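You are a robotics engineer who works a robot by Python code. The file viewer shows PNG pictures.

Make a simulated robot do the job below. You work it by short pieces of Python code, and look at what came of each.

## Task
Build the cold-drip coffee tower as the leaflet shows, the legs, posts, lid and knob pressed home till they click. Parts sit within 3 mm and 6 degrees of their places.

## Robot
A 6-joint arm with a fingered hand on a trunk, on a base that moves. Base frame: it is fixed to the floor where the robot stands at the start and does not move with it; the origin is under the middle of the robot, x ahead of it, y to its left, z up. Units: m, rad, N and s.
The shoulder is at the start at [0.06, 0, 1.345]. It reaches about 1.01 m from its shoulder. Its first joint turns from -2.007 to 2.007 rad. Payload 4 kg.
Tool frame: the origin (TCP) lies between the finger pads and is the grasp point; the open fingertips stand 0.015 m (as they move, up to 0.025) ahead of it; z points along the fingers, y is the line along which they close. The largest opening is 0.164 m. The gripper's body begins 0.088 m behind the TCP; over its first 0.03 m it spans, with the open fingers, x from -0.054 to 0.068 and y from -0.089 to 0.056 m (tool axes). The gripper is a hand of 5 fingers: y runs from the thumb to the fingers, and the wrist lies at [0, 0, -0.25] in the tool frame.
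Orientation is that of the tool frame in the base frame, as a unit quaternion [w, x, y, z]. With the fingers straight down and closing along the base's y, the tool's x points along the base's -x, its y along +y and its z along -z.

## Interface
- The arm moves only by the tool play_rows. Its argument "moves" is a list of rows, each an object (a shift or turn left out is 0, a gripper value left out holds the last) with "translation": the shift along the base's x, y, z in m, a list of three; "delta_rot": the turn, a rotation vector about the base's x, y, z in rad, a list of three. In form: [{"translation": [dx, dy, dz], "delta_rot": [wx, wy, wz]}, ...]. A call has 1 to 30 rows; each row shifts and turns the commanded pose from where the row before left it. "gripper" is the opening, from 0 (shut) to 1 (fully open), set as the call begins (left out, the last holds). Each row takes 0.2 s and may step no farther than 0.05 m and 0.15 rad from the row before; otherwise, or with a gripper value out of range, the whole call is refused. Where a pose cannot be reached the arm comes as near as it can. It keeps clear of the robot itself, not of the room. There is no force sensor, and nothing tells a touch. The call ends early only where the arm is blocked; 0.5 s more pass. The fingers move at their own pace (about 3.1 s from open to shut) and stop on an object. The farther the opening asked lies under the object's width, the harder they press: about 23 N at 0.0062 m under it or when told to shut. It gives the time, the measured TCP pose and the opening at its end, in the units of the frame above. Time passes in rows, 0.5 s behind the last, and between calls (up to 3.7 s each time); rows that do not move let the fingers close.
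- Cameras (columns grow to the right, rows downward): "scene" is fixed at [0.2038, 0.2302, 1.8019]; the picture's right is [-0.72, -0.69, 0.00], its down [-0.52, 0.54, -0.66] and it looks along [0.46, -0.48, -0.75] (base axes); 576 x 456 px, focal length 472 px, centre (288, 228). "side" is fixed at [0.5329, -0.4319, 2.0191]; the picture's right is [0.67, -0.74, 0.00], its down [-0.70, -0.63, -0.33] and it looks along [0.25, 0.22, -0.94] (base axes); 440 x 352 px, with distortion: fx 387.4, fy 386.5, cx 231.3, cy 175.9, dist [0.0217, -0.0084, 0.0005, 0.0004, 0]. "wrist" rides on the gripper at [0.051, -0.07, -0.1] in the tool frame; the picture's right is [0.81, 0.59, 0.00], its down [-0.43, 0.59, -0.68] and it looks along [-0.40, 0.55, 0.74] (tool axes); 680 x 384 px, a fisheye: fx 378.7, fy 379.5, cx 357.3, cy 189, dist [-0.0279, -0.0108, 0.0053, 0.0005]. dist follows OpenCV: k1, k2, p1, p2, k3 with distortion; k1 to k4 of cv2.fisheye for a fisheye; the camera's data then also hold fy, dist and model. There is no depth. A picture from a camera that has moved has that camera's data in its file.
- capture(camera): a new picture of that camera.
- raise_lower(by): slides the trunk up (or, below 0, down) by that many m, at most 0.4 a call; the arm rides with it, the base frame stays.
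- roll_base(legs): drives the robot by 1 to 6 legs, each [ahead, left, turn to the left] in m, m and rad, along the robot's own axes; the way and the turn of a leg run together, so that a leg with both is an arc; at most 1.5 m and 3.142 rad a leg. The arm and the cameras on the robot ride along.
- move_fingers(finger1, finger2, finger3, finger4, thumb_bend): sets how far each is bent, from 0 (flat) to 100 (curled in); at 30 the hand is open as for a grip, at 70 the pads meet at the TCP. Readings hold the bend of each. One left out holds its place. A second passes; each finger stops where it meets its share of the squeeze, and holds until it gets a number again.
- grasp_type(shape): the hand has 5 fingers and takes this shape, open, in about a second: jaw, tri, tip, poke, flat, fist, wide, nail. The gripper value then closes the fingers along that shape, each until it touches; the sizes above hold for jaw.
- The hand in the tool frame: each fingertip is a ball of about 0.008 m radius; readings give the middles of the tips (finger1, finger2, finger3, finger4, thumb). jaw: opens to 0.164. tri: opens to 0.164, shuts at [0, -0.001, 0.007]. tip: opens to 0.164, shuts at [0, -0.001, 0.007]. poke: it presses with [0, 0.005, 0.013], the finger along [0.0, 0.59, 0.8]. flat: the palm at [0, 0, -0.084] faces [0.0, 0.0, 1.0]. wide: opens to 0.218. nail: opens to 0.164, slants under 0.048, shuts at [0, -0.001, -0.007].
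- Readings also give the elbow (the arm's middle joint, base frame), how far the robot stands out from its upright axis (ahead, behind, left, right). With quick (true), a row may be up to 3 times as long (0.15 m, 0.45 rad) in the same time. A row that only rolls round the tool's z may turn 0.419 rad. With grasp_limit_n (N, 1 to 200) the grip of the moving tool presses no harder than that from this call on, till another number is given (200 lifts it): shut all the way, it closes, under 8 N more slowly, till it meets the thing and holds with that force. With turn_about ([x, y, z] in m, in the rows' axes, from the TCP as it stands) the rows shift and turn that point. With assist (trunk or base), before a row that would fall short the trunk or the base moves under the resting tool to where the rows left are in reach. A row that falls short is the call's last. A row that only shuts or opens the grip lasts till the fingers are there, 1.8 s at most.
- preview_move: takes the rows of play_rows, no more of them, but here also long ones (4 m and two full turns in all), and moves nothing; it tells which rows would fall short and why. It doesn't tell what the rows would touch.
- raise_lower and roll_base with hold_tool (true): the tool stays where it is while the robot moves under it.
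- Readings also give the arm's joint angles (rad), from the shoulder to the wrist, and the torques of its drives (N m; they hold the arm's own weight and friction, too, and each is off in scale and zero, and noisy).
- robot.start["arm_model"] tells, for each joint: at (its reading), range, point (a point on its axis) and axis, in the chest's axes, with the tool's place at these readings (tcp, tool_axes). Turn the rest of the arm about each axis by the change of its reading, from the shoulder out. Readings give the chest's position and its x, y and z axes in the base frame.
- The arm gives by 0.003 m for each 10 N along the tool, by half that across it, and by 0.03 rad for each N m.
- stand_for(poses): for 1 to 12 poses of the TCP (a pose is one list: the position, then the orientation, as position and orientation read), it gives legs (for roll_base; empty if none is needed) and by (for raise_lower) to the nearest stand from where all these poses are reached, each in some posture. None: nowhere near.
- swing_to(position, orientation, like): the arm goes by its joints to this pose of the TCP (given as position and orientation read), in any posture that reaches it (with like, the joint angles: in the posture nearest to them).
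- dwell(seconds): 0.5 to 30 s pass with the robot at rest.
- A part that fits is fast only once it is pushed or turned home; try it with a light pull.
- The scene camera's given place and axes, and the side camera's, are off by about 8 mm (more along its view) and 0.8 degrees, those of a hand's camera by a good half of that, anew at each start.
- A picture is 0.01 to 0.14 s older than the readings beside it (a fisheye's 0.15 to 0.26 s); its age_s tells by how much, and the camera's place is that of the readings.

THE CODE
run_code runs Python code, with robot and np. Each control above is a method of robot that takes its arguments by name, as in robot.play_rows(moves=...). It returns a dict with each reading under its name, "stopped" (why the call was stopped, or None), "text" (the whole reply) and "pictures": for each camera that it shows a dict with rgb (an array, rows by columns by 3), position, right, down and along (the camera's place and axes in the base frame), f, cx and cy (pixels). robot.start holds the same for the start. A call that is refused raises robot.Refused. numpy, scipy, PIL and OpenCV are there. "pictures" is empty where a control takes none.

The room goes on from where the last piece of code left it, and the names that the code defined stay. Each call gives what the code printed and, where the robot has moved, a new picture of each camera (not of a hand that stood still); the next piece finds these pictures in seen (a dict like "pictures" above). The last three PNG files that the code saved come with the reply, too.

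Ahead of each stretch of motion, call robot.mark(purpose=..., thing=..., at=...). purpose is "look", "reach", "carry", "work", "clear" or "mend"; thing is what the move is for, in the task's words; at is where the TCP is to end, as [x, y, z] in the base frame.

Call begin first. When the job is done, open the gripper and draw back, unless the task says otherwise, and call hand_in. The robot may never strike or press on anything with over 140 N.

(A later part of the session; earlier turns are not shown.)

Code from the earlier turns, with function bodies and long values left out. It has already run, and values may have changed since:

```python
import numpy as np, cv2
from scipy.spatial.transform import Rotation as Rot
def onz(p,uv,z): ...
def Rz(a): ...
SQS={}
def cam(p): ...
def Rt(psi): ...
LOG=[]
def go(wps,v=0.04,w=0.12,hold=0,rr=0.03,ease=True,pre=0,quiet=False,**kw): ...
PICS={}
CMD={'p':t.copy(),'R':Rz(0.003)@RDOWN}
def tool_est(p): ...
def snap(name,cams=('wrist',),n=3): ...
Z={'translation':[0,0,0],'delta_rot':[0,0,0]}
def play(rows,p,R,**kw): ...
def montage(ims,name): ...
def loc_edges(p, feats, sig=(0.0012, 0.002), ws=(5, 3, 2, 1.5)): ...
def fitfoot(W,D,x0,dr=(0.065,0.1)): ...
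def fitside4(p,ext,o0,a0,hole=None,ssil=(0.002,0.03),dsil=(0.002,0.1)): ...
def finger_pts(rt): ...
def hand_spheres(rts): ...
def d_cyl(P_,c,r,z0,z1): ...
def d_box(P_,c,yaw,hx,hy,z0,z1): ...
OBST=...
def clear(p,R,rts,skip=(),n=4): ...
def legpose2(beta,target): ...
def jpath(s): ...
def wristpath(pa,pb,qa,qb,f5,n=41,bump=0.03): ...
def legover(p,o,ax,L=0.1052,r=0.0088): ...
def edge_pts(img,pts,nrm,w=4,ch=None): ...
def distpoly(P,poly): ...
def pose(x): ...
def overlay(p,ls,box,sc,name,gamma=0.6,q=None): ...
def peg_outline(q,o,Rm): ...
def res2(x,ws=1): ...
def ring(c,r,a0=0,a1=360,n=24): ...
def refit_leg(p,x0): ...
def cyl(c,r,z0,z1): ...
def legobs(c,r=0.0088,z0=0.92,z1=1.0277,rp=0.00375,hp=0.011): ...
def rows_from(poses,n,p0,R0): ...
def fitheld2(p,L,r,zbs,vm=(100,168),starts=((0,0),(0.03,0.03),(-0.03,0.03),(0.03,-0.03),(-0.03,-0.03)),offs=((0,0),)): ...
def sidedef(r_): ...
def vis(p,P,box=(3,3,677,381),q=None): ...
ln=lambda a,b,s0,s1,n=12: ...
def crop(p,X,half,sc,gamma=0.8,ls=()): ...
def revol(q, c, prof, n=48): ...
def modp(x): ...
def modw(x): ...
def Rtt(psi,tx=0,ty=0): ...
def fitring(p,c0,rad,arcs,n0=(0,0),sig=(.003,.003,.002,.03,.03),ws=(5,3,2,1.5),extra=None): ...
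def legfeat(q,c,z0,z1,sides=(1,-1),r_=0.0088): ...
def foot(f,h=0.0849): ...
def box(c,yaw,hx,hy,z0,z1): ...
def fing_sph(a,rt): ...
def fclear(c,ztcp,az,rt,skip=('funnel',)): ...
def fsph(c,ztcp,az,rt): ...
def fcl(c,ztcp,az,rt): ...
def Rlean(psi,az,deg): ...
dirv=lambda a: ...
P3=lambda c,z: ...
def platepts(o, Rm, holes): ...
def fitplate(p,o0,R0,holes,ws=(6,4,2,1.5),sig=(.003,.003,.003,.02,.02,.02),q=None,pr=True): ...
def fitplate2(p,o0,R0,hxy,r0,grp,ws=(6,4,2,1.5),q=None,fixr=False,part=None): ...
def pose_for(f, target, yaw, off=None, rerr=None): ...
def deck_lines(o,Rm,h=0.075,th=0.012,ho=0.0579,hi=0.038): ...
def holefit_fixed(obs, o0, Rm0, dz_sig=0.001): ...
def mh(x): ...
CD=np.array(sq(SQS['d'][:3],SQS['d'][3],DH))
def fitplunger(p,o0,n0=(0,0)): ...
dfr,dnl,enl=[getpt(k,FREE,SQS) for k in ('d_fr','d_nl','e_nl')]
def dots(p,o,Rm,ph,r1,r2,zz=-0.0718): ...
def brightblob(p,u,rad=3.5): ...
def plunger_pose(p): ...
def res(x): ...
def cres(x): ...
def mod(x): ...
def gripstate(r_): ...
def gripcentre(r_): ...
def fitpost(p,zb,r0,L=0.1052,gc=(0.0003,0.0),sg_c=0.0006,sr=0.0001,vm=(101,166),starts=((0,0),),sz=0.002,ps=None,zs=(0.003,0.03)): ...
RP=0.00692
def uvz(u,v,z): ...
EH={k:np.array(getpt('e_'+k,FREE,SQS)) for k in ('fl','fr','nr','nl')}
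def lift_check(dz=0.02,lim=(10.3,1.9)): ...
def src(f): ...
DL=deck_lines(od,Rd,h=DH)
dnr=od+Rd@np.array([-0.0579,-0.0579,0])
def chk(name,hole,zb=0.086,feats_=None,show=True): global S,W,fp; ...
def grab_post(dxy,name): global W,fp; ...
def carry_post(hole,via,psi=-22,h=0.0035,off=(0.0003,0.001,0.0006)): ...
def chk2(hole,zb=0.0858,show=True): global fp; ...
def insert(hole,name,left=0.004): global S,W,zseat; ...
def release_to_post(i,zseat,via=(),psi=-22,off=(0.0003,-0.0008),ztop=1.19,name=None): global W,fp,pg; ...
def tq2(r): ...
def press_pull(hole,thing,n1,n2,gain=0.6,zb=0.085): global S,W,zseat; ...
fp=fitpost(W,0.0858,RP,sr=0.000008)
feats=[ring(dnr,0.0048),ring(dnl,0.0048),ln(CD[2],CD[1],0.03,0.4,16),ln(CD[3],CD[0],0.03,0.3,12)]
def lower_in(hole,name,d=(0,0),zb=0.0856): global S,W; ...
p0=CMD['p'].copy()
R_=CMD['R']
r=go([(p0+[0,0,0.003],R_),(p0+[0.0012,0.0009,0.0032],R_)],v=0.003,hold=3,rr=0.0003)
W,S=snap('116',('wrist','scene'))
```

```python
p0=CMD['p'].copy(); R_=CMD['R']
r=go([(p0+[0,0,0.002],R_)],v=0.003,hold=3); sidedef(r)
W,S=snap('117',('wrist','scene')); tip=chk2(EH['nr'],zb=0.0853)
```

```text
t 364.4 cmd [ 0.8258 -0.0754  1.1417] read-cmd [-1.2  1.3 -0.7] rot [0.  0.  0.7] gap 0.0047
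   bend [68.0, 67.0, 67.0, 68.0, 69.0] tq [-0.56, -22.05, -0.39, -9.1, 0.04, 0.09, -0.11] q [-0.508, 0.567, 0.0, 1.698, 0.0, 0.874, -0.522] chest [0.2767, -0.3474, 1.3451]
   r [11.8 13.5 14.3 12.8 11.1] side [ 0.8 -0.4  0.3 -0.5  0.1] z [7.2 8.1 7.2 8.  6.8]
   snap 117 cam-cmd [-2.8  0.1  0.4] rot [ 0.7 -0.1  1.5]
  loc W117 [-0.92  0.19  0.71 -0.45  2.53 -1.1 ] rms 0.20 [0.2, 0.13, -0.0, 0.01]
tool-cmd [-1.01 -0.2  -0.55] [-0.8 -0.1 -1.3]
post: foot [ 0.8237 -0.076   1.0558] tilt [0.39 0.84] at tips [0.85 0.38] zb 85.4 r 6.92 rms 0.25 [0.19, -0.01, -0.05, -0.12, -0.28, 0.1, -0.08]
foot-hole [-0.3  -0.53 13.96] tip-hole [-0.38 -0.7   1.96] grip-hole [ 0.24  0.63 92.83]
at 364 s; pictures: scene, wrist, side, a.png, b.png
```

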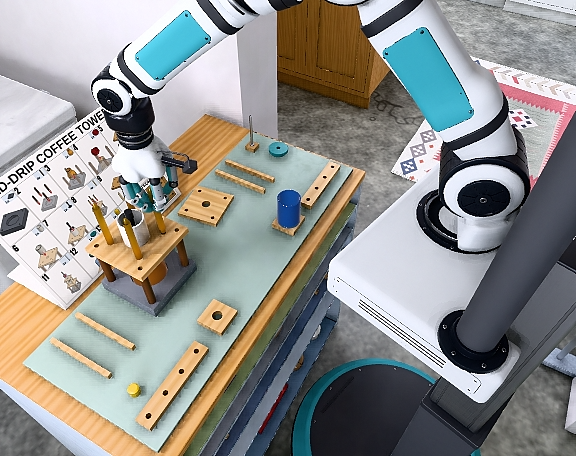

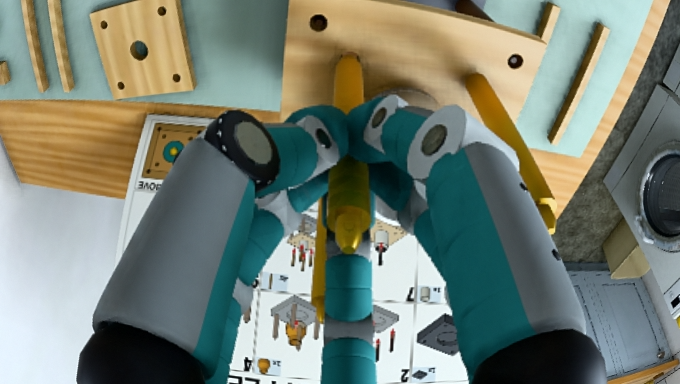

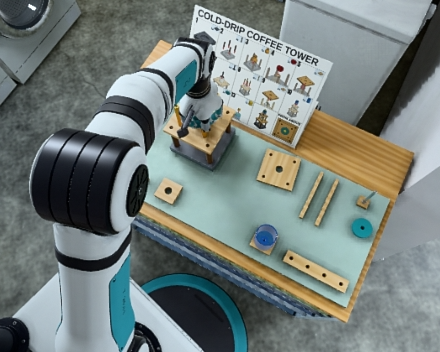

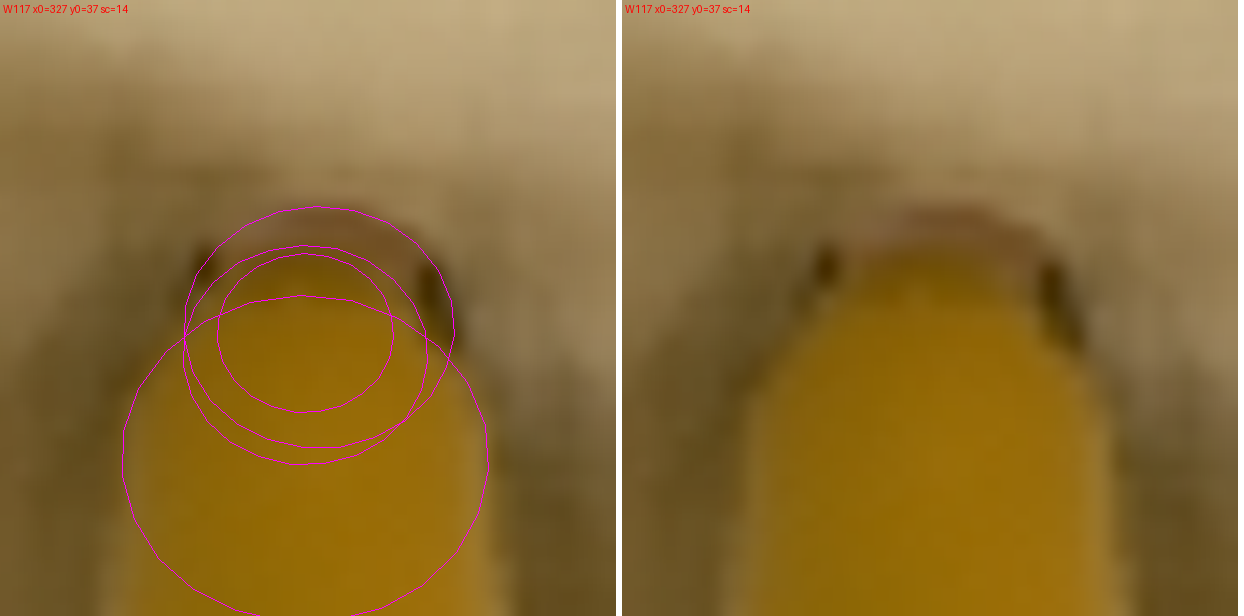

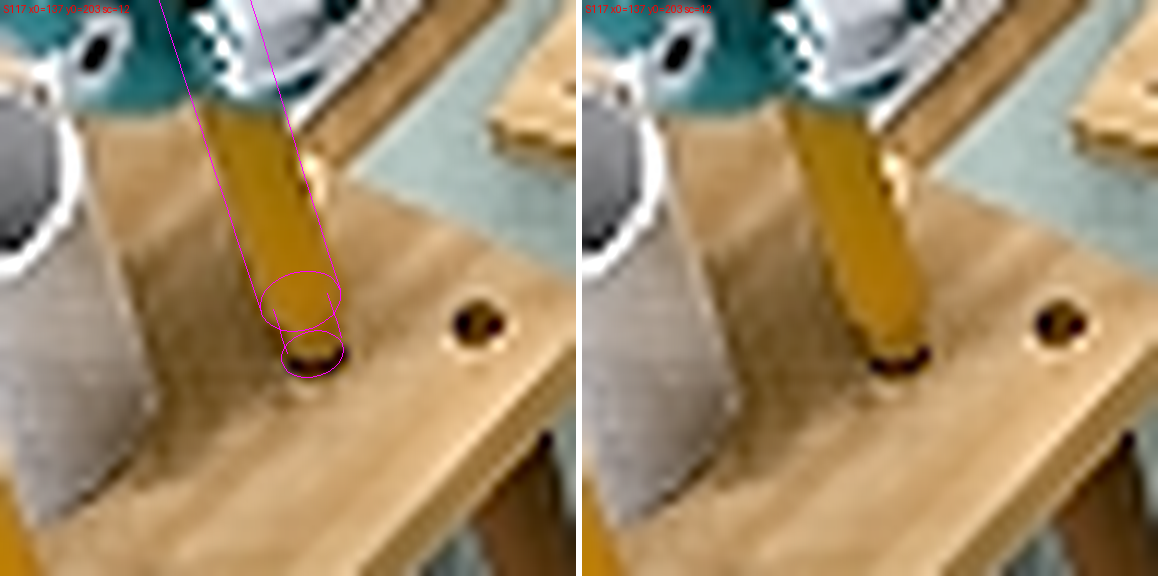

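```python
tip=lower_in(EH['nr'],'118',d=(0.0003,0.0004),zb=0.0853)
```

```text
t 365.5 cmd [ 0.8261 -0.075   1.1362] read-cmd [-1.6  0.6 -0.9] rot [0.  0.  0.7] gap 0.0047
   bend [68.0, 67.0, 67.0, 68.0, 69.0] tq [-1.09, -22.01, -0.15, -9.23, 0.0, -0.03, -0.08] q [-0.51, 0.579, 0.0, 1.696, 0.0, 0.866, -0.522] chest [0.2767, -0.3473, 1.3451]
t 366.7 cmd [ 0.8261 -0.075   1.1317] read-cmd [ 0.1 -1.   0.8] rot [0.  0.  0.7] gap 0.0047
   bend [68.0, 67.0, 67.0, 68.0, 69.0] tq [-0.91, -21.62, -0.18, -8.93, -0.03, 0.02, -0.09] q [-0.508, 0.585, 0.0, 1.698, 0.0, 0.859, -0.522] chest [0.2767, -0.3474, 1.3451]
   r [11.8 13.5 14.3 12.8 11.1] side [ 0.8 -0.4  0.3 -0.5  0.1] z [7.2 8.1 7.2 8.  6.8]
   snap 118 cam-cmd [-1.8  0.3  0.4] rot [-1.9 -0.5  1.1]
  loc W118 [-0.38 -0.4  -0.08  0.11  0.13 -2.29] rms 0.18 [0.16, 0.22, -0.1, 0.1]
tool-cmd [-1.   -0.82  0.35] [ 0.3  0.2 -0.9]
post: foot [ 0.8226 -0.0763  1.0515] tilt [-1.2  -0.34] at tips [ 2.96 -2.87] zb 80.6 r 6.92 rms 0.35 [-0.23, -0.02, 0.04, -0.28, 0.25, -0.2, -0.5]
foot-hole [-1.4  -0.83  9.67] tip-hole [-1.15 -0.75 -2.32] grip-hole [-2.94 -1.27 83.78]
at 367 s; pictures: scene, wrist, side, a.png, b.png
```

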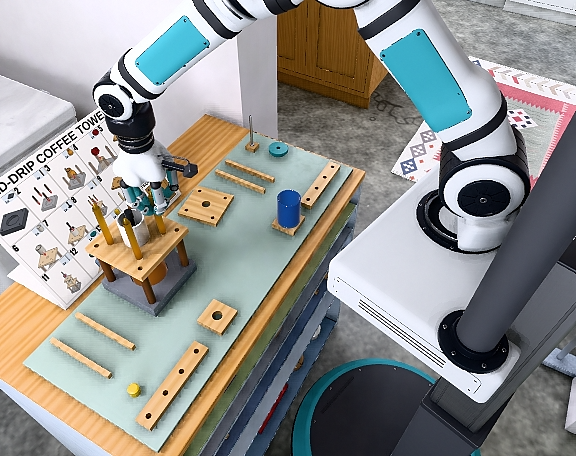

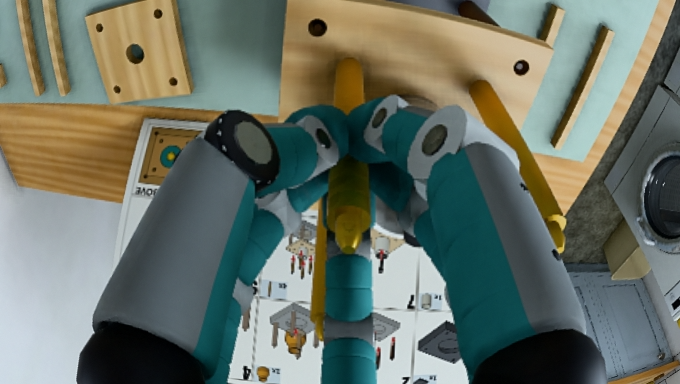

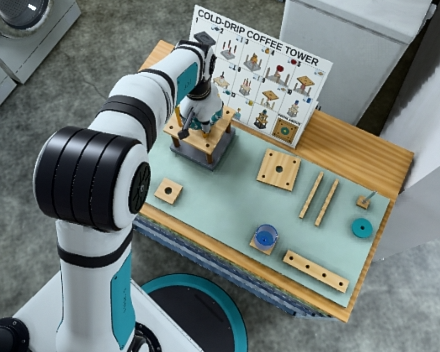

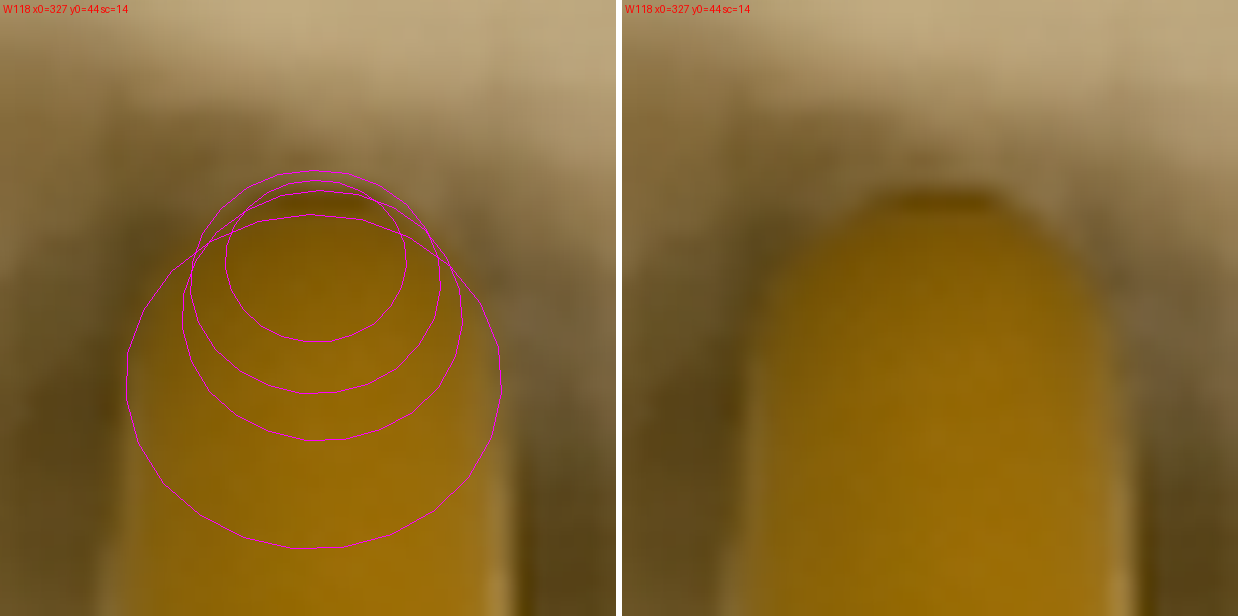

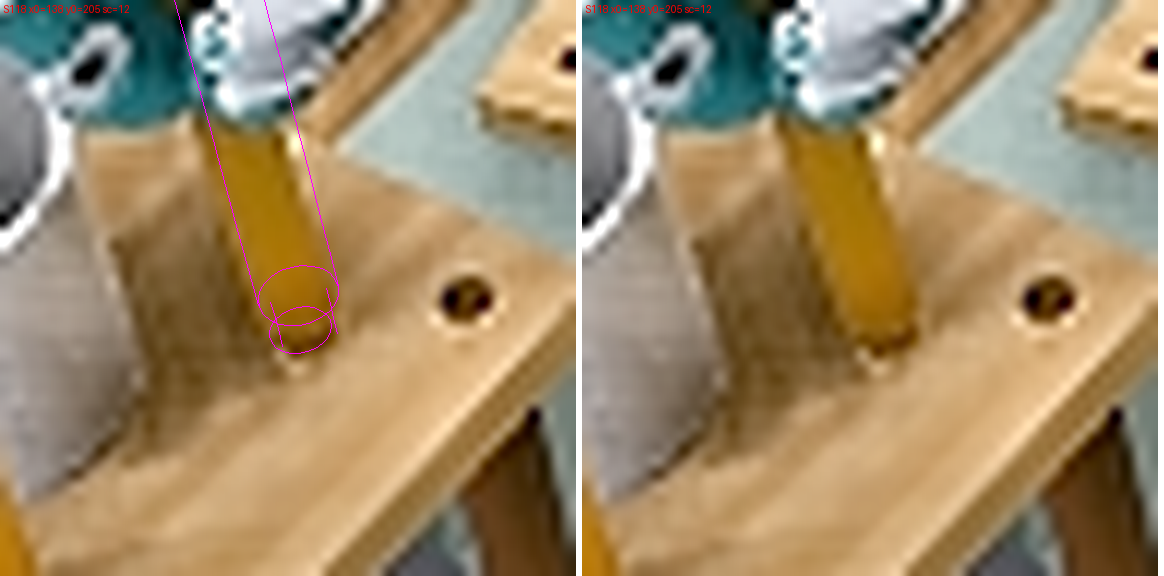

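```python
FITKW=dict(gc=(0.0008,0.0004),sg_c=0.00003,sz=0.0001)
def chk2(hole,zb=0.0858,show=True):
    global fp
    loc_edges(W,feats,ws=(6,4,3,2,1.5))
    t,R=tool_est(W); print('tool-cmd',np.round((t-CMD['p'])*1000,2),np.round(Rot.from_matrix(R@CMD['R'].T).as_rotvec()*1000,1))
    fp=fitpost(W,zb,RP,sr=0.000008,**FITKW)
    tip=fp['o']-0.012*fp['ax']; print('foot-hole',np.round((fp['o']-hole)*1000,2),'tip-hole',np.round((tip-hole)*1000,2),'grip-hole',np.round((fp['o']+fp['ax']*(fp['x'][2]-0.0065)-hole)*1000,2))
    if show:
        ls=[ring(hole,0.0054),ring(fp['o']-0.0098*fp['ax'],0.0048),ring(tip,0.0035),ring(fp['o'],RP)]
        montage([crop(W,hole,22,14,ls=ls),crop(W,hole,22,14)],'a.png')
    return tip
tip=chk2(EH['nr'],zb=0.0854,show=False)
if abs(fp['x'][2]-0.0854)<0.001:
    FITKW['sz']=0.0005
    press_pull(EH['nr'],'post 4','119','120',zb=0.0846)
```

```text
loc W118 [-0.38 -0.4  -0.08  0.11  0.13 -2.29] rms 0.18 [0.16, 0.22, -0.1, 0.1]
tool-cmd [-1.   -0.82  0.35] [ 0.3  0.2 -0.9]
post: foot [ 0.8242 -0.0758  1.0467] tilt [0.24 0.56] at tips [0.86 0.43] zb 85.4 r 6.92 rms 0.28 [0.11, -0.05, -0.29, -0.21, -0.38, 0.02, -0.11]
foot-hole [ 0.22 -0.3   4.91] tip-hole [ 0.17 -0.42 -7.09] grip-hole [ 0.56  0.47 83.78]
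t 368.6 cmd [ 0.8258 -0.0753  1.1208] read-cmd [-1.6 -0.4  5.9] rot [ 0.3 -6.3  0.7] gap 0.0053
   bend [69.0, 68.0, 68.0, 68.0, 69.0] tq [-1.13, -14.33, -0.11, -4.98, 0.04, -0.34, -0.06] q [-0.508, 0.593, 0.0, 1.703, 0.0, 0.841, -0.522] chest [0.2771, -0.3468, 1.3448]
   r [10.7 12.  13.7 11.7 10.4] side [-0.4  0.5 -0.2 -0.6 -0.3] z [5.9 6.6 5.8 6.7 6.9]
   snap 119 cam-cmd [-3.6 -1.4  4.7] rot [ 1.9 -4.1  1.6]
  loc W119 [-0.58  0.91  0.57  0.63  0.05 -3.06] rms 0.23 [0.3, 0.27, -0.09, 0.09]
tool-cmd [-1.34 -0.98  5.58] [ 3.4 -4.7 -1.1]
post: foot [ 0.8241 -0.0755  1.0419] tilt [-0.04 -0.01] at tips [0.7  0.39] zb 84.5 r 6.92 rms 0.24 [0.11, 0.01, -0.53, -0.14, 0.06, -0.04, 0.29]
foot-hole [ 0.09 -0.06  0.09] tip-hole [  0.1   -0.06 -11.91] grip-hole [ 0.03 -0.07 78.05]
zseat 1.1259477660014103
t 370.1 cmd [ 0.8258 -0.0753  1.128 ] read-cmd [-1.5 -0.1 -0.9] rot [0.5 1.9 0.7] gap 0.0050
   bend [69.0, 67.0, 67.0, 68.0, 69.0] tq [-1.24, -23.23, -0.35, -8.99, 0.01, 0.19, -0.06] q [-0.51, 0.586, 0.0, 1.707, 0.0, 0.845, -0.522] chest [0.2778, -0.3464, 1.3439]
   r [10.7 12.  13.5 11.7 10.4] side [-0.4  0.5  0.3 -0.6 -0.3] z [5.9 6.6 7.4 6.7 6.9]
   snap 120 cam-cmd [-2.5 -0.2 -1.5] rot [ 1.5 -0.6 -0.5]
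  loc W120 [-1.09  0.17  0.04  0.14 -0.18 -0.27] rms 0.20 [0.21, 0.29, -0.02, 0.16]
tool-cmd [-1.41 -1.05 -1.11] [ 1.5  0.4 -0.1]
post: foot [ 0.824  -0.0756  1.0418] tilt [-0.08 -0.05] at tips [0.75 0.38] zb 85.1 r 6.92 rms 0.21 [0.09, 0.06, -0.5, -0.02, -0.07, -0.06, 0.05]
foot-hole [-0.   -0.07 -0.  ] tip-hole [  0.01  -0.06 -12.  ] grip-hole [-0.11 -0.14 78.64]
at 370 s; pictures: scene, wrist, side, a.png, b.png
```

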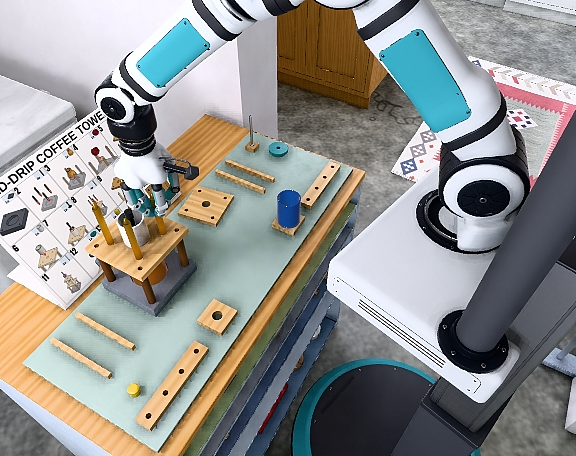

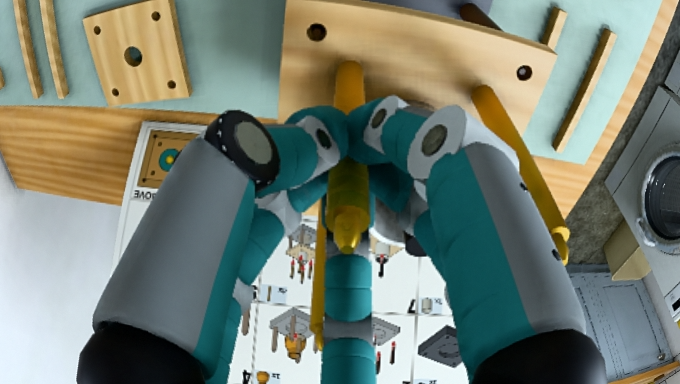

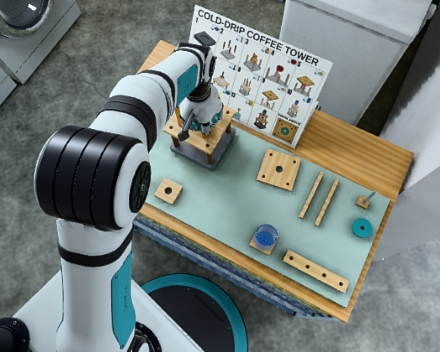

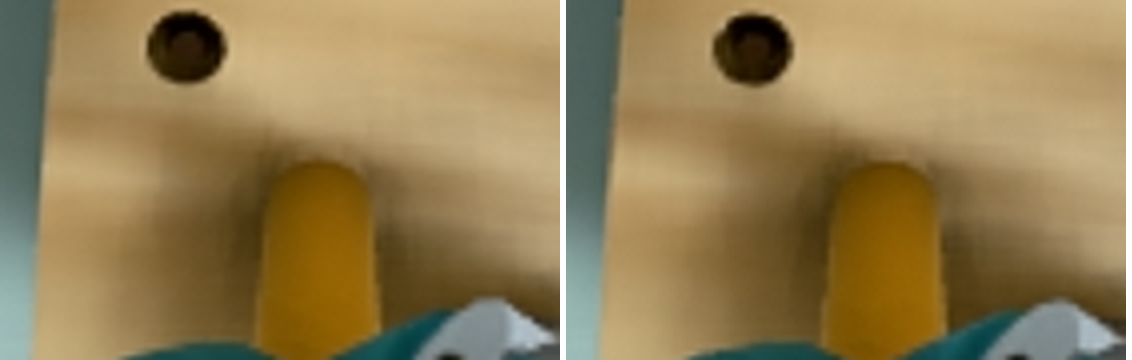

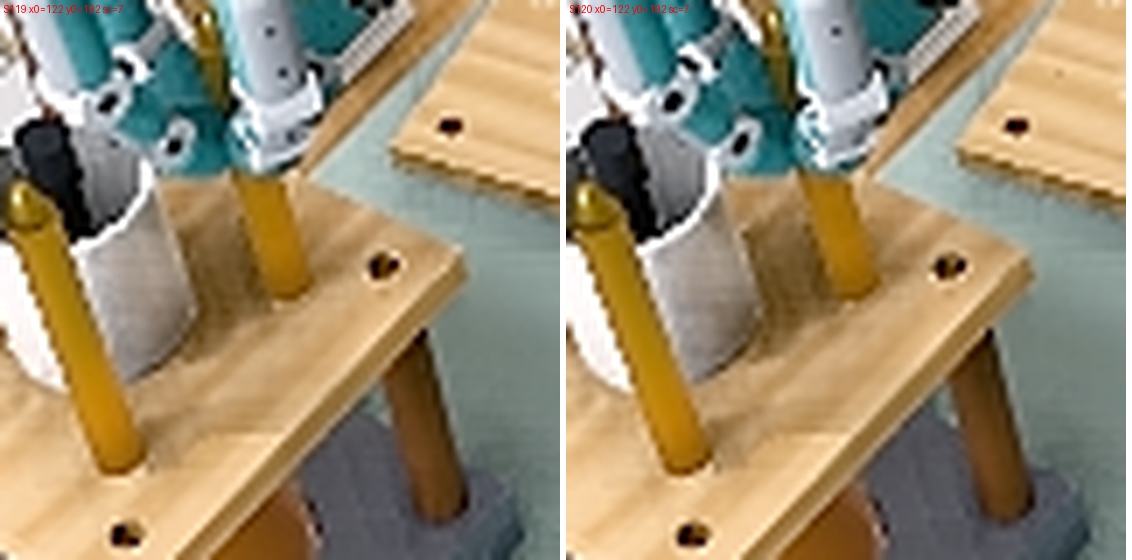

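```python
r=go([(CMD['p']+[0,0,0.0016],CMD['R'])],v=0.003,hold=2); sidedef(r)
W,S=snap('121',('wrist','scene')); chk2(EH['nr'],zb=0.0851,show=False)
montage([overlay(PICS['W119'],[],(270,10,410,110),4,None,gamma=0.9),overlay(W,[],(270,10,410,110),4,None,gamma=0.9)],'a.png')
montage([crop(PICS['S119'],EH['nr'],40,7),crop(S,EH['nr'],40,7)],'b.png')
```

```text
t 371.2 cmd [ 0.8258 -0.0753  1.1296] read-cmd [-1.6  1.2 -1.1] rot [-1.4  2.5  0.7] gap 0.0050
   bend [69.0, 67.0, 67.0, 68.0, 69.0] tq [-0.61, -23.46, -0.23, -9.69, -0.03, 0.22, -0.1] q [-0.51, 0.586, 0.0, 1.703, 0.0, 0.85, -0.522] chest [0.2779, -0.3462, 1.3439]
   r [11.6 12.  13.5 11.7 10.4] side [ 0.6  0.5  0.3 -0.6 -0.3] z [5.8 6.6 7.4 6.7 6.9]
   snap 121 cam-cmd [-2.5 -0.9 -0.2] rot [-3.4 -2.5  1. ]
  loc W121 [-1.15 -0.68  1.31  0.9  -1.49 -6.81] rms 0.25 [0.23, 0.25, 0.07, 0.25]
tool-cmd [-1.26 -0.53 -2.03] [ 3.   0.9 -3.1]
post: foot [ 0.8237 -0.0755  1.0425] tilt [0.21 0.34] at tips [0.79 0.4 ] zb 85.1 r 6.92 rms 0.23 [0.15, -0.04, -0.43, -0.09, -0.06, 0.01, -0.06]
foot-hole [-0.29 -0.04  0.74] tip-hole [ -0.33  -0.11 -11.26] grip-hole [ 0.    0.43 79.32]
at 371 s; pictures: scene, wrist, side, a.png, b.png
```

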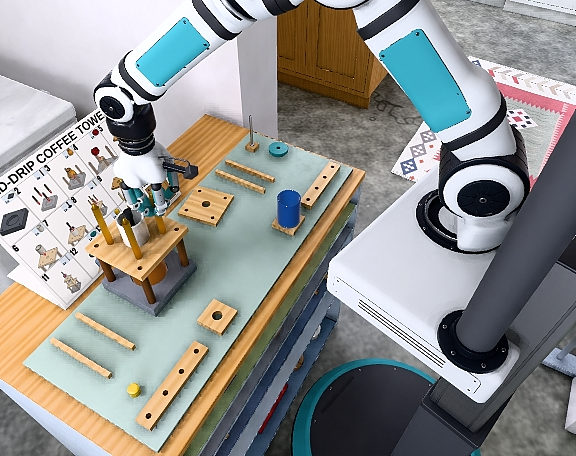

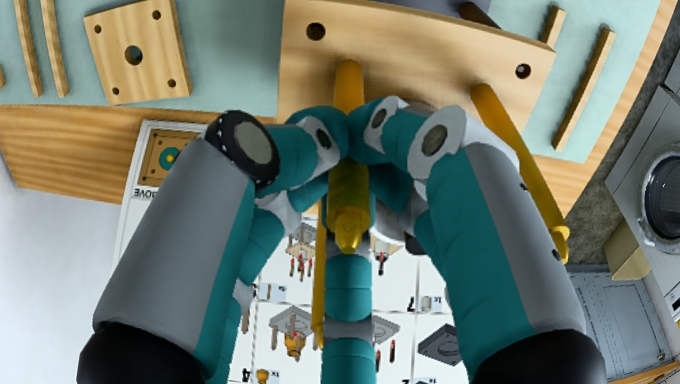

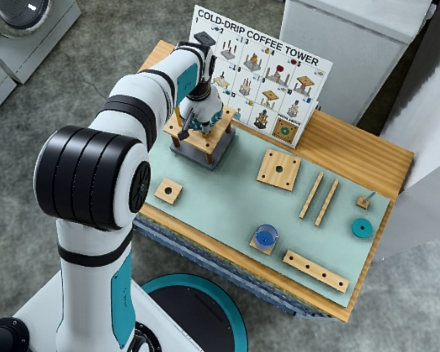

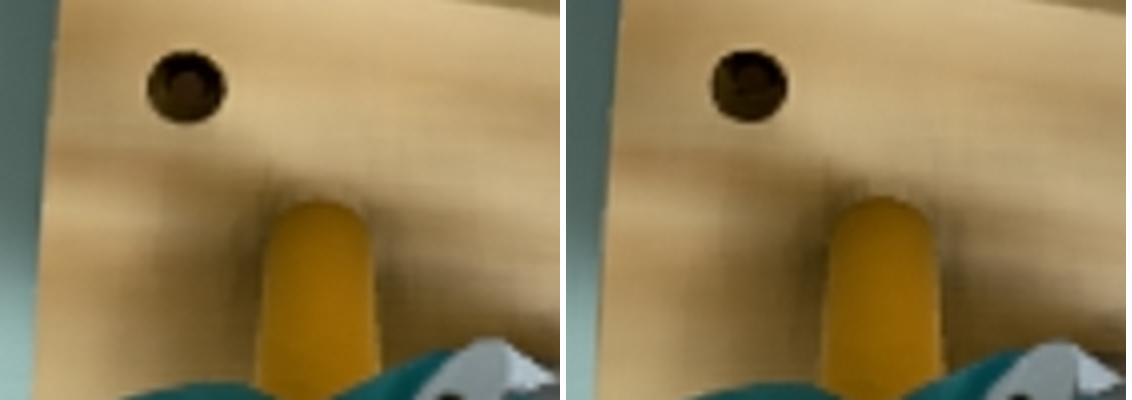

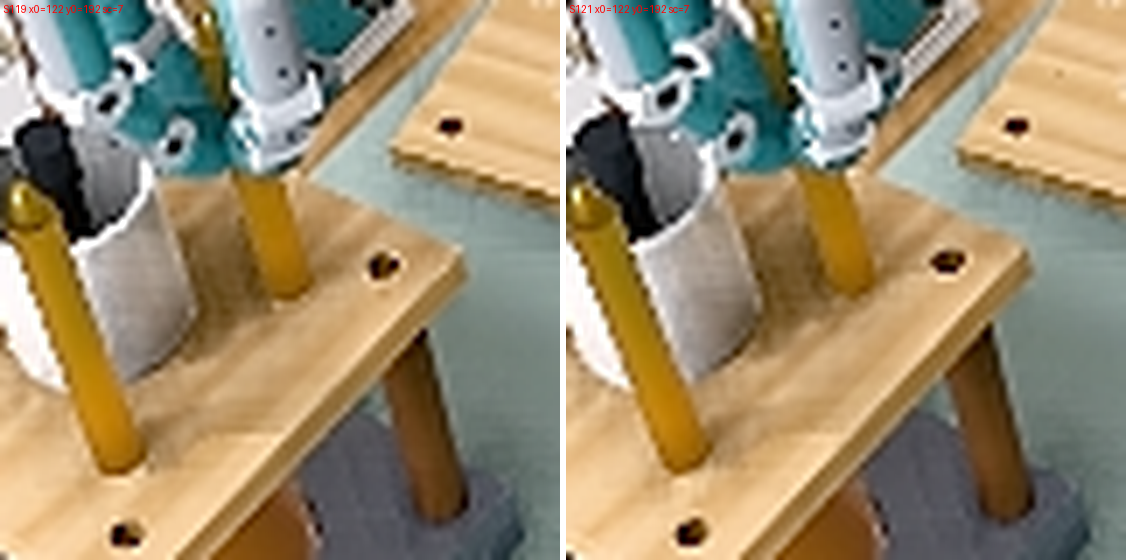

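```python
W=PICS['W120']
print(SQS)
ou=np.array([0.9371,-0.2684,0.9028]); Ru=Rz(0.3986)
UL=deck_lines(ou,Ru,h=0.055,th=0.012,ho=0.0379,hi=0)
overlay(W,UL,(0,0,240,150),5,'a.png',gamma=0.8)
S=PICS['S121']; D=snap('121',('side',)); D=D[0] if isinstance(D,list) else D
montage([crop(S,ou+[0,-0.05,0],60,5,ls=UL),crop(D,ou+[0,-0.05,0],50,6,ls=UL)],'b.png')
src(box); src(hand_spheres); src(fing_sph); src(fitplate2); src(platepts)
import inspect
print(OBST['battens'].__closure__ and [c.cell_contents for c in OBST['battens'].__closure__])
```

```text
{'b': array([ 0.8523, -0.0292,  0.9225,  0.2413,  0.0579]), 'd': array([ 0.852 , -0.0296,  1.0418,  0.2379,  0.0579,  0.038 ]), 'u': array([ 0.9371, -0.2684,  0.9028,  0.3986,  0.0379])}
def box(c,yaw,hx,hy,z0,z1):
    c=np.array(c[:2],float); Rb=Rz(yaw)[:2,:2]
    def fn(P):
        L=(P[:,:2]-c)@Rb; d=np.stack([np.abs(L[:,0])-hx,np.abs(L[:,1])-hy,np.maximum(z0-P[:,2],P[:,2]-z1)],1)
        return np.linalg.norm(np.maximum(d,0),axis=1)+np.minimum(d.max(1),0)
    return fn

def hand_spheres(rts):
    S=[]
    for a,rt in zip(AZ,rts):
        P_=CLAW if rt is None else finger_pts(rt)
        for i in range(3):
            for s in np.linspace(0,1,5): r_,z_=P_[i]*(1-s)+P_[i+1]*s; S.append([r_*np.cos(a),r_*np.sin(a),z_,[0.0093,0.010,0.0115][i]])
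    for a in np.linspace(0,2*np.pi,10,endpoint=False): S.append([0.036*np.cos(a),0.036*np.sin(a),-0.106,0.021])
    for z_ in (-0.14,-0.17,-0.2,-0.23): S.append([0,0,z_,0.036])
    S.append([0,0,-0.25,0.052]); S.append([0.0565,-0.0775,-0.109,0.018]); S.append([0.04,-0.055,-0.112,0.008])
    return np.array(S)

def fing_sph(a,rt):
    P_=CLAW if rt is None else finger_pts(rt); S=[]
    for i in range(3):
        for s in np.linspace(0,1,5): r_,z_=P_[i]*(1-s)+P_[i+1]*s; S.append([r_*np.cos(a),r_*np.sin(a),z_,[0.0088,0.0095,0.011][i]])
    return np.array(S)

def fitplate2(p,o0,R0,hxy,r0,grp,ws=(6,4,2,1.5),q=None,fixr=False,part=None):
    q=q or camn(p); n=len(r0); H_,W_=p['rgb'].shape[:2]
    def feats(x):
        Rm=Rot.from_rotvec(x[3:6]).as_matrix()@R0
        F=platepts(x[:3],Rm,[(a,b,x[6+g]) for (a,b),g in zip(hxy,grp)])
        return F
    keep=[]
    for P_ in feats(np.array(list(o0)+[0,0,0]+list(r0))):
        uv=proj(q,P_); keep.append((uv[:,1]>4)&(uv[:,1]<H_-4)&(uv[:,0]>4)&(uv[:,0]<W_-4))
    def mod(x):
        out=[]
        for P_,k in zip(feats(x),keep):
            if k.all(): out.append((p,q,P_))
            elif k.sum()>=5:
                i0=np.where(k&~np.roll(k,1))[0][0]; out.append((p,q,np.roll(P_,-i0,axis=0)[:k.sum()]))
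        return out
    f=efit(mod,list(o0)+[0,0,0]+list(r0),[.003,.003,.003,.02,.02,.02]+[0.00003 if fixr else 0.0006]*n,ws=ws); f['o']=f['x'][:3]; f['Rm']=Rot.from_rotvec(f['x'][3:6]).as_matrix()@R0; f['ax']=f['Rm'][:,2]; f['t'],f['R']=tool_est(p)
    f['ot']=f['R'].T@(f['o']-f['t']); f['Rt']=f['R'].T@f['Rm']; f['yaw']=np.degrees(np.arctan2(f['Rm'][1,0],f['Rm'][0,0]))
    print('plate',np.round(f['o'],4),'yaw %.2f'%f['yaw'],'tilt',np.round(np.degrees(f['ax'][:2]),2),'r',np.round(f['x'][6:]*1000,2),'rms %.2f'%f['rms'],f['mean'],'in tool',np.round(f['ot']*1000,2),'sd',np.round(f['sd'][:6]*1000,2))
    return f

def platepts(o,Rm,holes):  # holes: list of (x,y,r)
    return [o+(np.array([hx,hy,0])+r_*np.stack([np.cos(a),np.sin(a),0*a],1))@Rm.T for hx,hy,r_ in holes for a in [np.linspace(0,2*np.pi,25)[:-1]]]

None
at 371 s; pictures: a.png, b.png
```

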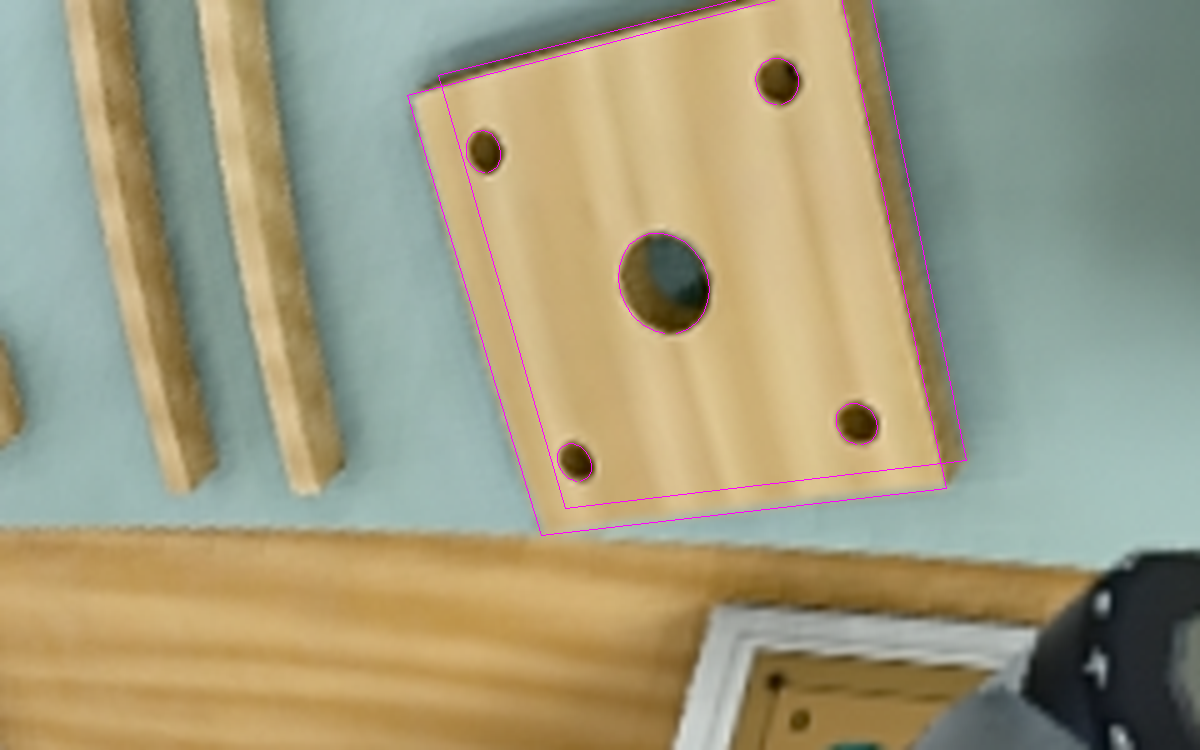

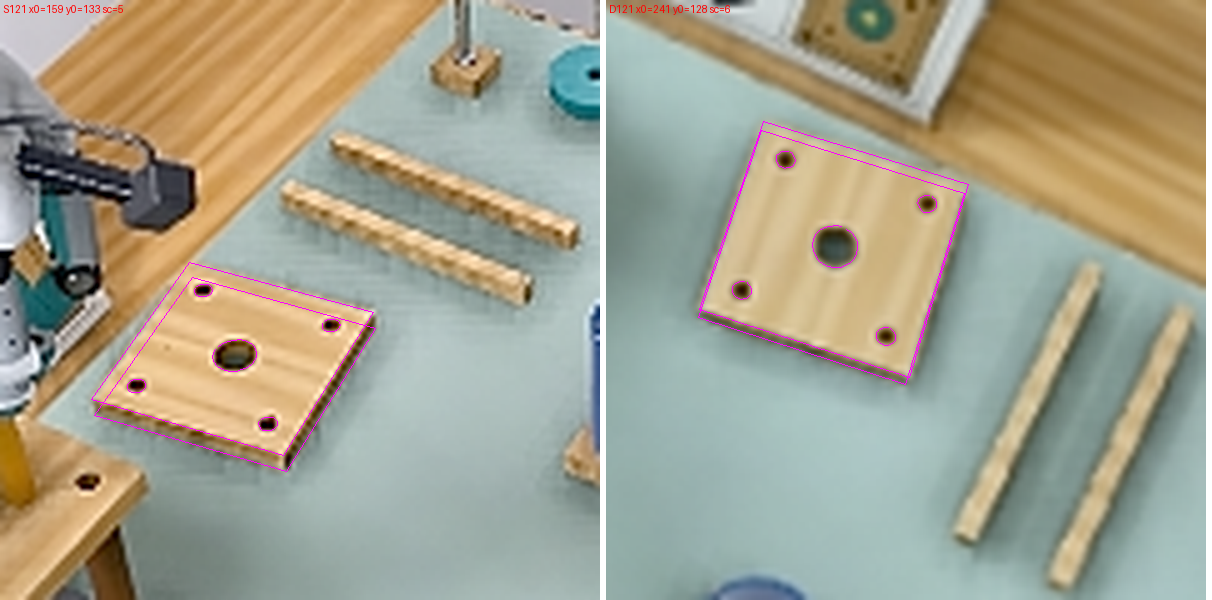

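```python
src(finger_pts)
for rt in (0.012,0.02,0.03,0.036,0.04,0.05,0.06,0.063,0.066,0.07,0.075,0.078,0.084,0.09,0.099): print(rt,np.round(finger_pts(rt)*1000,1).tolist())
qD=cam(D)
def dpx(x,y): return np.array([241+(x-606)/6-0.5,128+y/6-0.5])
b1=[onz(qD,dpx(1092,268),0.903),onz(qD,dpx(966,535),0.903)]; b2=[onz(qD,dpx(1184,311),0.903),onz(qD,dpx(1061,578),0.903)]
print(b1,b2)
b1=np.array(b1).reshape(2,3); b2=np.array(b2).reshape(2,3)
for i,b_ in enumerate((b1,b2)):
    d_=b_[0]-b_[1]; OBST['bat%d'%i]=box(b_.mean(0),np.arctan2(d_[1],d_[0]),np.linalg.norm(d_)/2+0.004,0.006,0.89,0.904)
OBST['post4']=cyl(EH['nr'],0.007,1.04,1.158)
OBST['udeck']=box(ou,0.3986,0.055,0.055,0.89,0.9028)
for psi in (-67.16,22.84):
    for rt in (0.082,0.086,0.09):
        zt=finger_pts(rt)[0][1]
        print(psi,rt,clear(np.array([*ou[:2],0.891+0.0085+0.016]),Rt(psi),[rt]*5,skip=('mat',),n=5))
# what the fingers did on the big deck
for r_ in LOG:
    ft=np.array(r_['fingertips']); rr=np.hypot(ft[:,0],ft[:,1])
    if rr.max()>0.06: print(round(r_['time_s']),np.round(r_['cmd'][0],4),np.round(rr*1000,1),np.round(ft[:,2]*1000,1),np.round(gripstate(r_)[1],1))
```

```text
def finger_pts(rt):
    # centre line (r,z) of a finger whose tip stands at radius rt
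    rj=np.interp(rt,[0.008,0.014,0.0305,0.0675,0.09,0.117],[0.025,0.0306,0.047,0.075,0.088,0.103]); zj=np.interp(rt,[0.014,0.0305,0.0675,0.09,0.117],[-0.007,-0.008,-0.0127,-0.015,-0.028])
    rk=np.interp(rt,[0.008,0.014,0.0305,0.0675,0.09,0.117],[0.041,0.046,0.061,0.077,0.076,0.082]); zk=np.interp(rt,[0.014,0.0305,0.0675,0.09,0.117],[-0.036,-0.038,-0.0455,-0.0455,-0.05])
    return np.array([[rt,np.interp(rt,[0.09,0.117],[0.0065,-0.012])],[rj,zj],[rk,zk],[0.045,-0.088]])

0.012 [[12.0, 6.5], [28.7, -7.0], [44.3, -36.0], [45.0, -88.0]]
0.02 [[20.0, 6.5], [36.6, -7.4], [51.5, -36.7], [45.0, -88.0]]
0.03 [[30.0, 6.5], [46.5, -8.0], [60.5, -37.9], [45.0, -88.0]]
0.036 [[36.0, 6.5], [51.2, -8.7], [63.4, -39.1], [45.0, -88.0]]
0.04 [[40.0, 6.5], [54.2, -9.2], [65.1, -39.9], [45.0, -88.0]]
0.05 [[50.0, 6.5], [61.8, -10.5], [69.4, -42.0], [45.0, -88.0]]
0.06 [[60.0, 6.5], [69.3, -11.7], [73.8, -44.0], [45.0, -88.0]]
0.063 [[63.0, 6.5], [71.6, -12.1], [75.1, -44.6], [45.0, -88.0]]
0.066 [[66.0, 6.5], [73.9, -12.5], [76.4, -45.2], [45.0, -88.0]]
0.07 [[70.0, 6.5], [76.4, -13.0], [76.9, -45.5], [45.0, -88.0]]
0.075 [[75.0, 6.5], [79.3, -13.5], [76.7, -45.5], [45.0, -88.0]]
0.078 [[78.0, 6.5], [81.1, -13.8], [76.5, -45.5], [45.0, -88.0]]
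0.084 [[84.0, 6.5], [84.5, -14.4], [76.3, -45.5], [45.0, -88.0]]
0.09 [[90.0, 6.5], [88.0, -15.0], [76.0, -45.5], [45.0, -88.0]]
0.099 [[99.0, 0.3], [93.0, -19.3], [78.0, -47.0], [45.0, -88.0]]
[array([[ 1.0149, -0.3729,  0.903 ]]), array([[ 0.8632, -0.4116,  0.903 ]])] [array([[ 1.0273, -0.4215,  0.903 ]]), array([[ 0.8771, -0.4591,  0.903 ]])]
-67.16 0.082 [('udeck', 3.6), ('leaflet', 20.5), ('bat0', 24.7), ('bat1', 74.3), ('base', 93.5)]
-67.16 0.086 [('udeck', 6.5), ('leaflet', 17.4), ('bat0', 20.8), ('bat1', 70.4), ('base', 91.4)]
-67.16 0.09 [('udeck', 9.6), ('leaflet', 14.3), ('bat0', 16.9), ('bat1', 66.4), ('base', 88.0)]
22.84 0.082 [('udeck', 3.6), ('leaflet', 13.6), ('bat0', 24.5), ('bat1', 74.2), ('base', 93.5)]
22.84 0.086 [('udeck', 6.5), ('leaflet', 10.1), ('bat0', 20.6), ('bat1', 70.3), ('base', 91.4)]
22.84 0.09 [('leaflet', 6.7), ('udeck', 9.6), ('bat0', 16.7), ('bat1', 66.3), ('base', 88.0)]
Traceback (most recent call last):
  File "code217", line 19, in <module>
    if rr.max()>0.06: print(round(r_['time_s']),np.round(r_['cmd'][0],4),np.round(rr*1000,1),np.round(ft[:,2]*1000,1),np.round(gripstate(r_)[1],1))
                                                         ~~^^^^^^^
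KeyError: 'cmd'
at 371 s; pictures: none, as the robot has not moved
```

```python
for r_ in LOG:
    if 'cmd' not in r_ or 'fingertips' not in r_: continue
    ft=np.array(r_['fingertips']); rr=np.hypot(ft[:,0],ft[:,1])
    if rr.min()>0.03 and r_['time_s']>150:
        R_=r_['cmd'][1]; psi_=np.degrees(np.arctan2(-R_[1,0],-R_[0,0]))
        print(round(r_['time_s']),np.round(r_['cmd'][0],4),'psi %.1f'%psi_,np.round(rr*1000,1),np.round(ft[:,2]*1000,1),np.round(gripstate(r_)[1],1))
overlay(PICS['W76'],[],(0,0,680,384),2,'a.png',gamma=0.9)
```

```text
178 [ 0.8055 -0.4525  1.046 ] psi 19.0 [37.7 36.2 37.1 36.5 35.4] [6.2 6.  7.1 7.  6.9] [ 1.  -0.8 -0.9 -0.6 -0.2]
179 [ 0.8096 -0.4562  0.9955] psi 15.0 [37.7 36.2 37.1 36.5 35.4] [6.2 6.  7.1 7.  6.9] [ 1.  -0.8 -0.9 -0.6 -0.2]
181 [ 0.8087 -0.457   0.9741] psi 15.0 [37.7 36.2 37.1 36.5 35.4] [6.2 6.  7.1 7.  6.9] [ 1.  -0.8 -0.9 -0.6 -0.2]
195 [ 0.852 -0.031  0.989] psi 14.0 [36.3 35.3 35.2 35.7 35.4] [7.1 7.3 5.9 7.  6.5] [0.  1.  0.6 0.1 0. ]
196 [ 0.852 -0.031  1.044] psi 14.0 [36.3 35.3 35.2 35.7 35.4] [7.1 7.3 5.9 7.  6.5] [0.  1.  0.6 0.1 0. ]
207 [0.6999 0.0025 0.946 ] psi 6.0 [39.5 38.7 39.3 38.6 39.4] [7.3 6.7 7.3 7.8 7.5] [ 0.5  0.9  0.4  0.4 -0.5]
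209 [0.6973 0.0033 0.9164] psi 8.0 [39.5 38.7 39.3 38.6 39.4] [7.3 6.7 7.3 7.8 7.5] [ 0.5  0.9  0.4  0.4 -0.5]
211 [0.6973 0.0033 0.9164] psi 8.0 [33.6 34.  33.2 32.3 33.2] [5.5 5.5 5.5 7.2 5.9] [ 0.8  0.6 -0.6  0.4 -0.7]
214 [ 0.8511 -0.0316  1.027 ] psi 14.0 [32.9 33.6 33.2 33.1 33.2] [6.2 5.3 5.5 6.5 5.9] [ 1.  -0.2 -0.6  0.2 -0.7]
216 [ 0.8528 -0.0295  1.0055] psi 14.0 [32.9 32.9 33.2 33.1 32. ] [6.2 6.3 5.5 6.5 5.9] [ 1.   1.2 -0.6  0.2 -0.2]
218 [ 0.8528 -0.0295  1.0055] psi 14.0 [39.2 40.5 41.3 40.8 40.6] [6.8 6.6 6.8 7.  6. ] [ 0.3 -0.4 -0.3  0.6  0. ]
221 [0.8001 0.1607 0.962 ] psi 14.1 [39.2 40.5 41.3 40.8 40.6] [6.8 6.6 6.8 7.  6. ] [ 0.3 -0.4 -0.3  0.6  0. ]
222 [0.8001 0.1607 0.962 ] psi 14.1 [117.  116.6 116.4 116.6 113. ] [ -9.5 -10.6  -9.9  -9.5  -9.3] [ 0.1 -0.3  0.6 -0.1 -0.3]
224 [0.7991 0.1626 0.9186] psi 14.4 [117.2 117.  118.  117.6 117.7] [-11.8 -10.8 -10.5 -11.4 -13. ] [ 0.8 -0.6  0.9  0.5 -0.1]
228 [0.7991 0.1626 0.9186] psi 14.4 [81.4 86.6 86.6 85.5 89.7] [7.1 7.6 6.5 6.9 6.1] [ 1.   2.7 -2.2  0.6 -0.1]
229 [0.7991 0.1626 0.9326] psi 14.4 [82.3 86.6 86.6 85.5 90.3] [7.1 6.7 6.5 6.9 6.3] [-0.1  1.2 -2.2  0.6  0.4]
233 [ 0.8486 -0.0201  1.0564] psi 14.2 [82.3 86.6 86.6 85.5 90.3] [7.1 6.7 6.5 6.9 6.3] [-0.1  1.2 -2.2  0.6  0.4]
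235 [ 0.8489 -0.0205  1.0454] psi 13.9 [82.3 86.6 86.6 85.5 90.3] [7.1 6.7 6.5 6.9 6.3] [-0.1  1.2 -2.2  0.6  0.4]
237 [ 0.8489 -0.0205  1.0399] psi 13.9 [82.9 86.6 86.6 85.5 90.3] [7.6 6.7 6.5 6.9 6.3] [-0.6  1.2 -2.2  0.6  0.4]
238 [ 0.8489 -0.0205  1.0414] psi 13.9 [ 98.9  99.3  99.8  98.9 100.9] [ 2.2  0.6  1.2  1.2 -0.4] [ 0.1  0.2 -1.2  0.5  0. ]
239 [ 0.8489 -0.0205  1.0759] psi 13.9 [ 99.  100.   99.8  99.3  99.8] [1.3 0.9 1.2 1.5 1.4] [-0.2 -0.4 -1.2  0.2  0. ]
242 [ 0.6613 -0.0665  0.992 ] psi 14.0 [40.  39.1 41.  39.6 39.8] [6.7 6.8 6.9 6.9 7.3] [ 0.2 -0.  -0.5 -0.1  0. ]
244 [ 0.6608 -0.0663  0.9548] psi 14.0 [40.6 39.1 41.  39.6 39.8] [6.1 6.8 6.9 6.9 7.3] [-1.  -0.  -0.5 -0.1  0. ]
246 [ 0.6608 -0.0663  0.9548] psi 14.0 [31.2 32.9 33.2 32.5 31.2] [6.5 6.9 6.8 5.7 6.1] [ 0.  -0.4 -0.  -0.2  0.4]
250 [ 0.8512 -0.0308  1.113 ] psi 14.0 [31.2 32.2 33.2 32.5 31.1] [6.8 6.2 6.5 5.7 7.8] [ 0.6  0.6  0.3 -0.2 -0.1]
251 [ 0.8513 -0.0308  1.0972] psi 14.0 [31.  32.3 33.5 32.5 30.6] [5.7 6.6 7.3 5.7 6. ] [-0.   0.5 -0.6 -0.2  0.2]
252 [ 0.8513 -0.0308  1.0915] psi 14.0 [31.1 33.9 33.9 32.5 30.6] [6.8 6.2 7.2 5.7 6. ] [ 0.4  0.9  0.6 -0.2  0.2]
254 [ 0.8513 -0.0308  1.0915] psi 14.0 [38.9 38.4 39.8 38.7 37.7] [5.2 7.5 5.7 6.3 7.2] [-0.7 -0.9 -0.5 -0.1  0.1]
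258 [ 0.9652 -0.472   1.    ] psi 14.0 [38.9 38.4 39.8 38.7 37.7] [5.2 7.5 5.7 6.3 7.2] [-0.7 -0.9 -0.5 -0.1  0.1]
at 371 s; pictures: a.png
```

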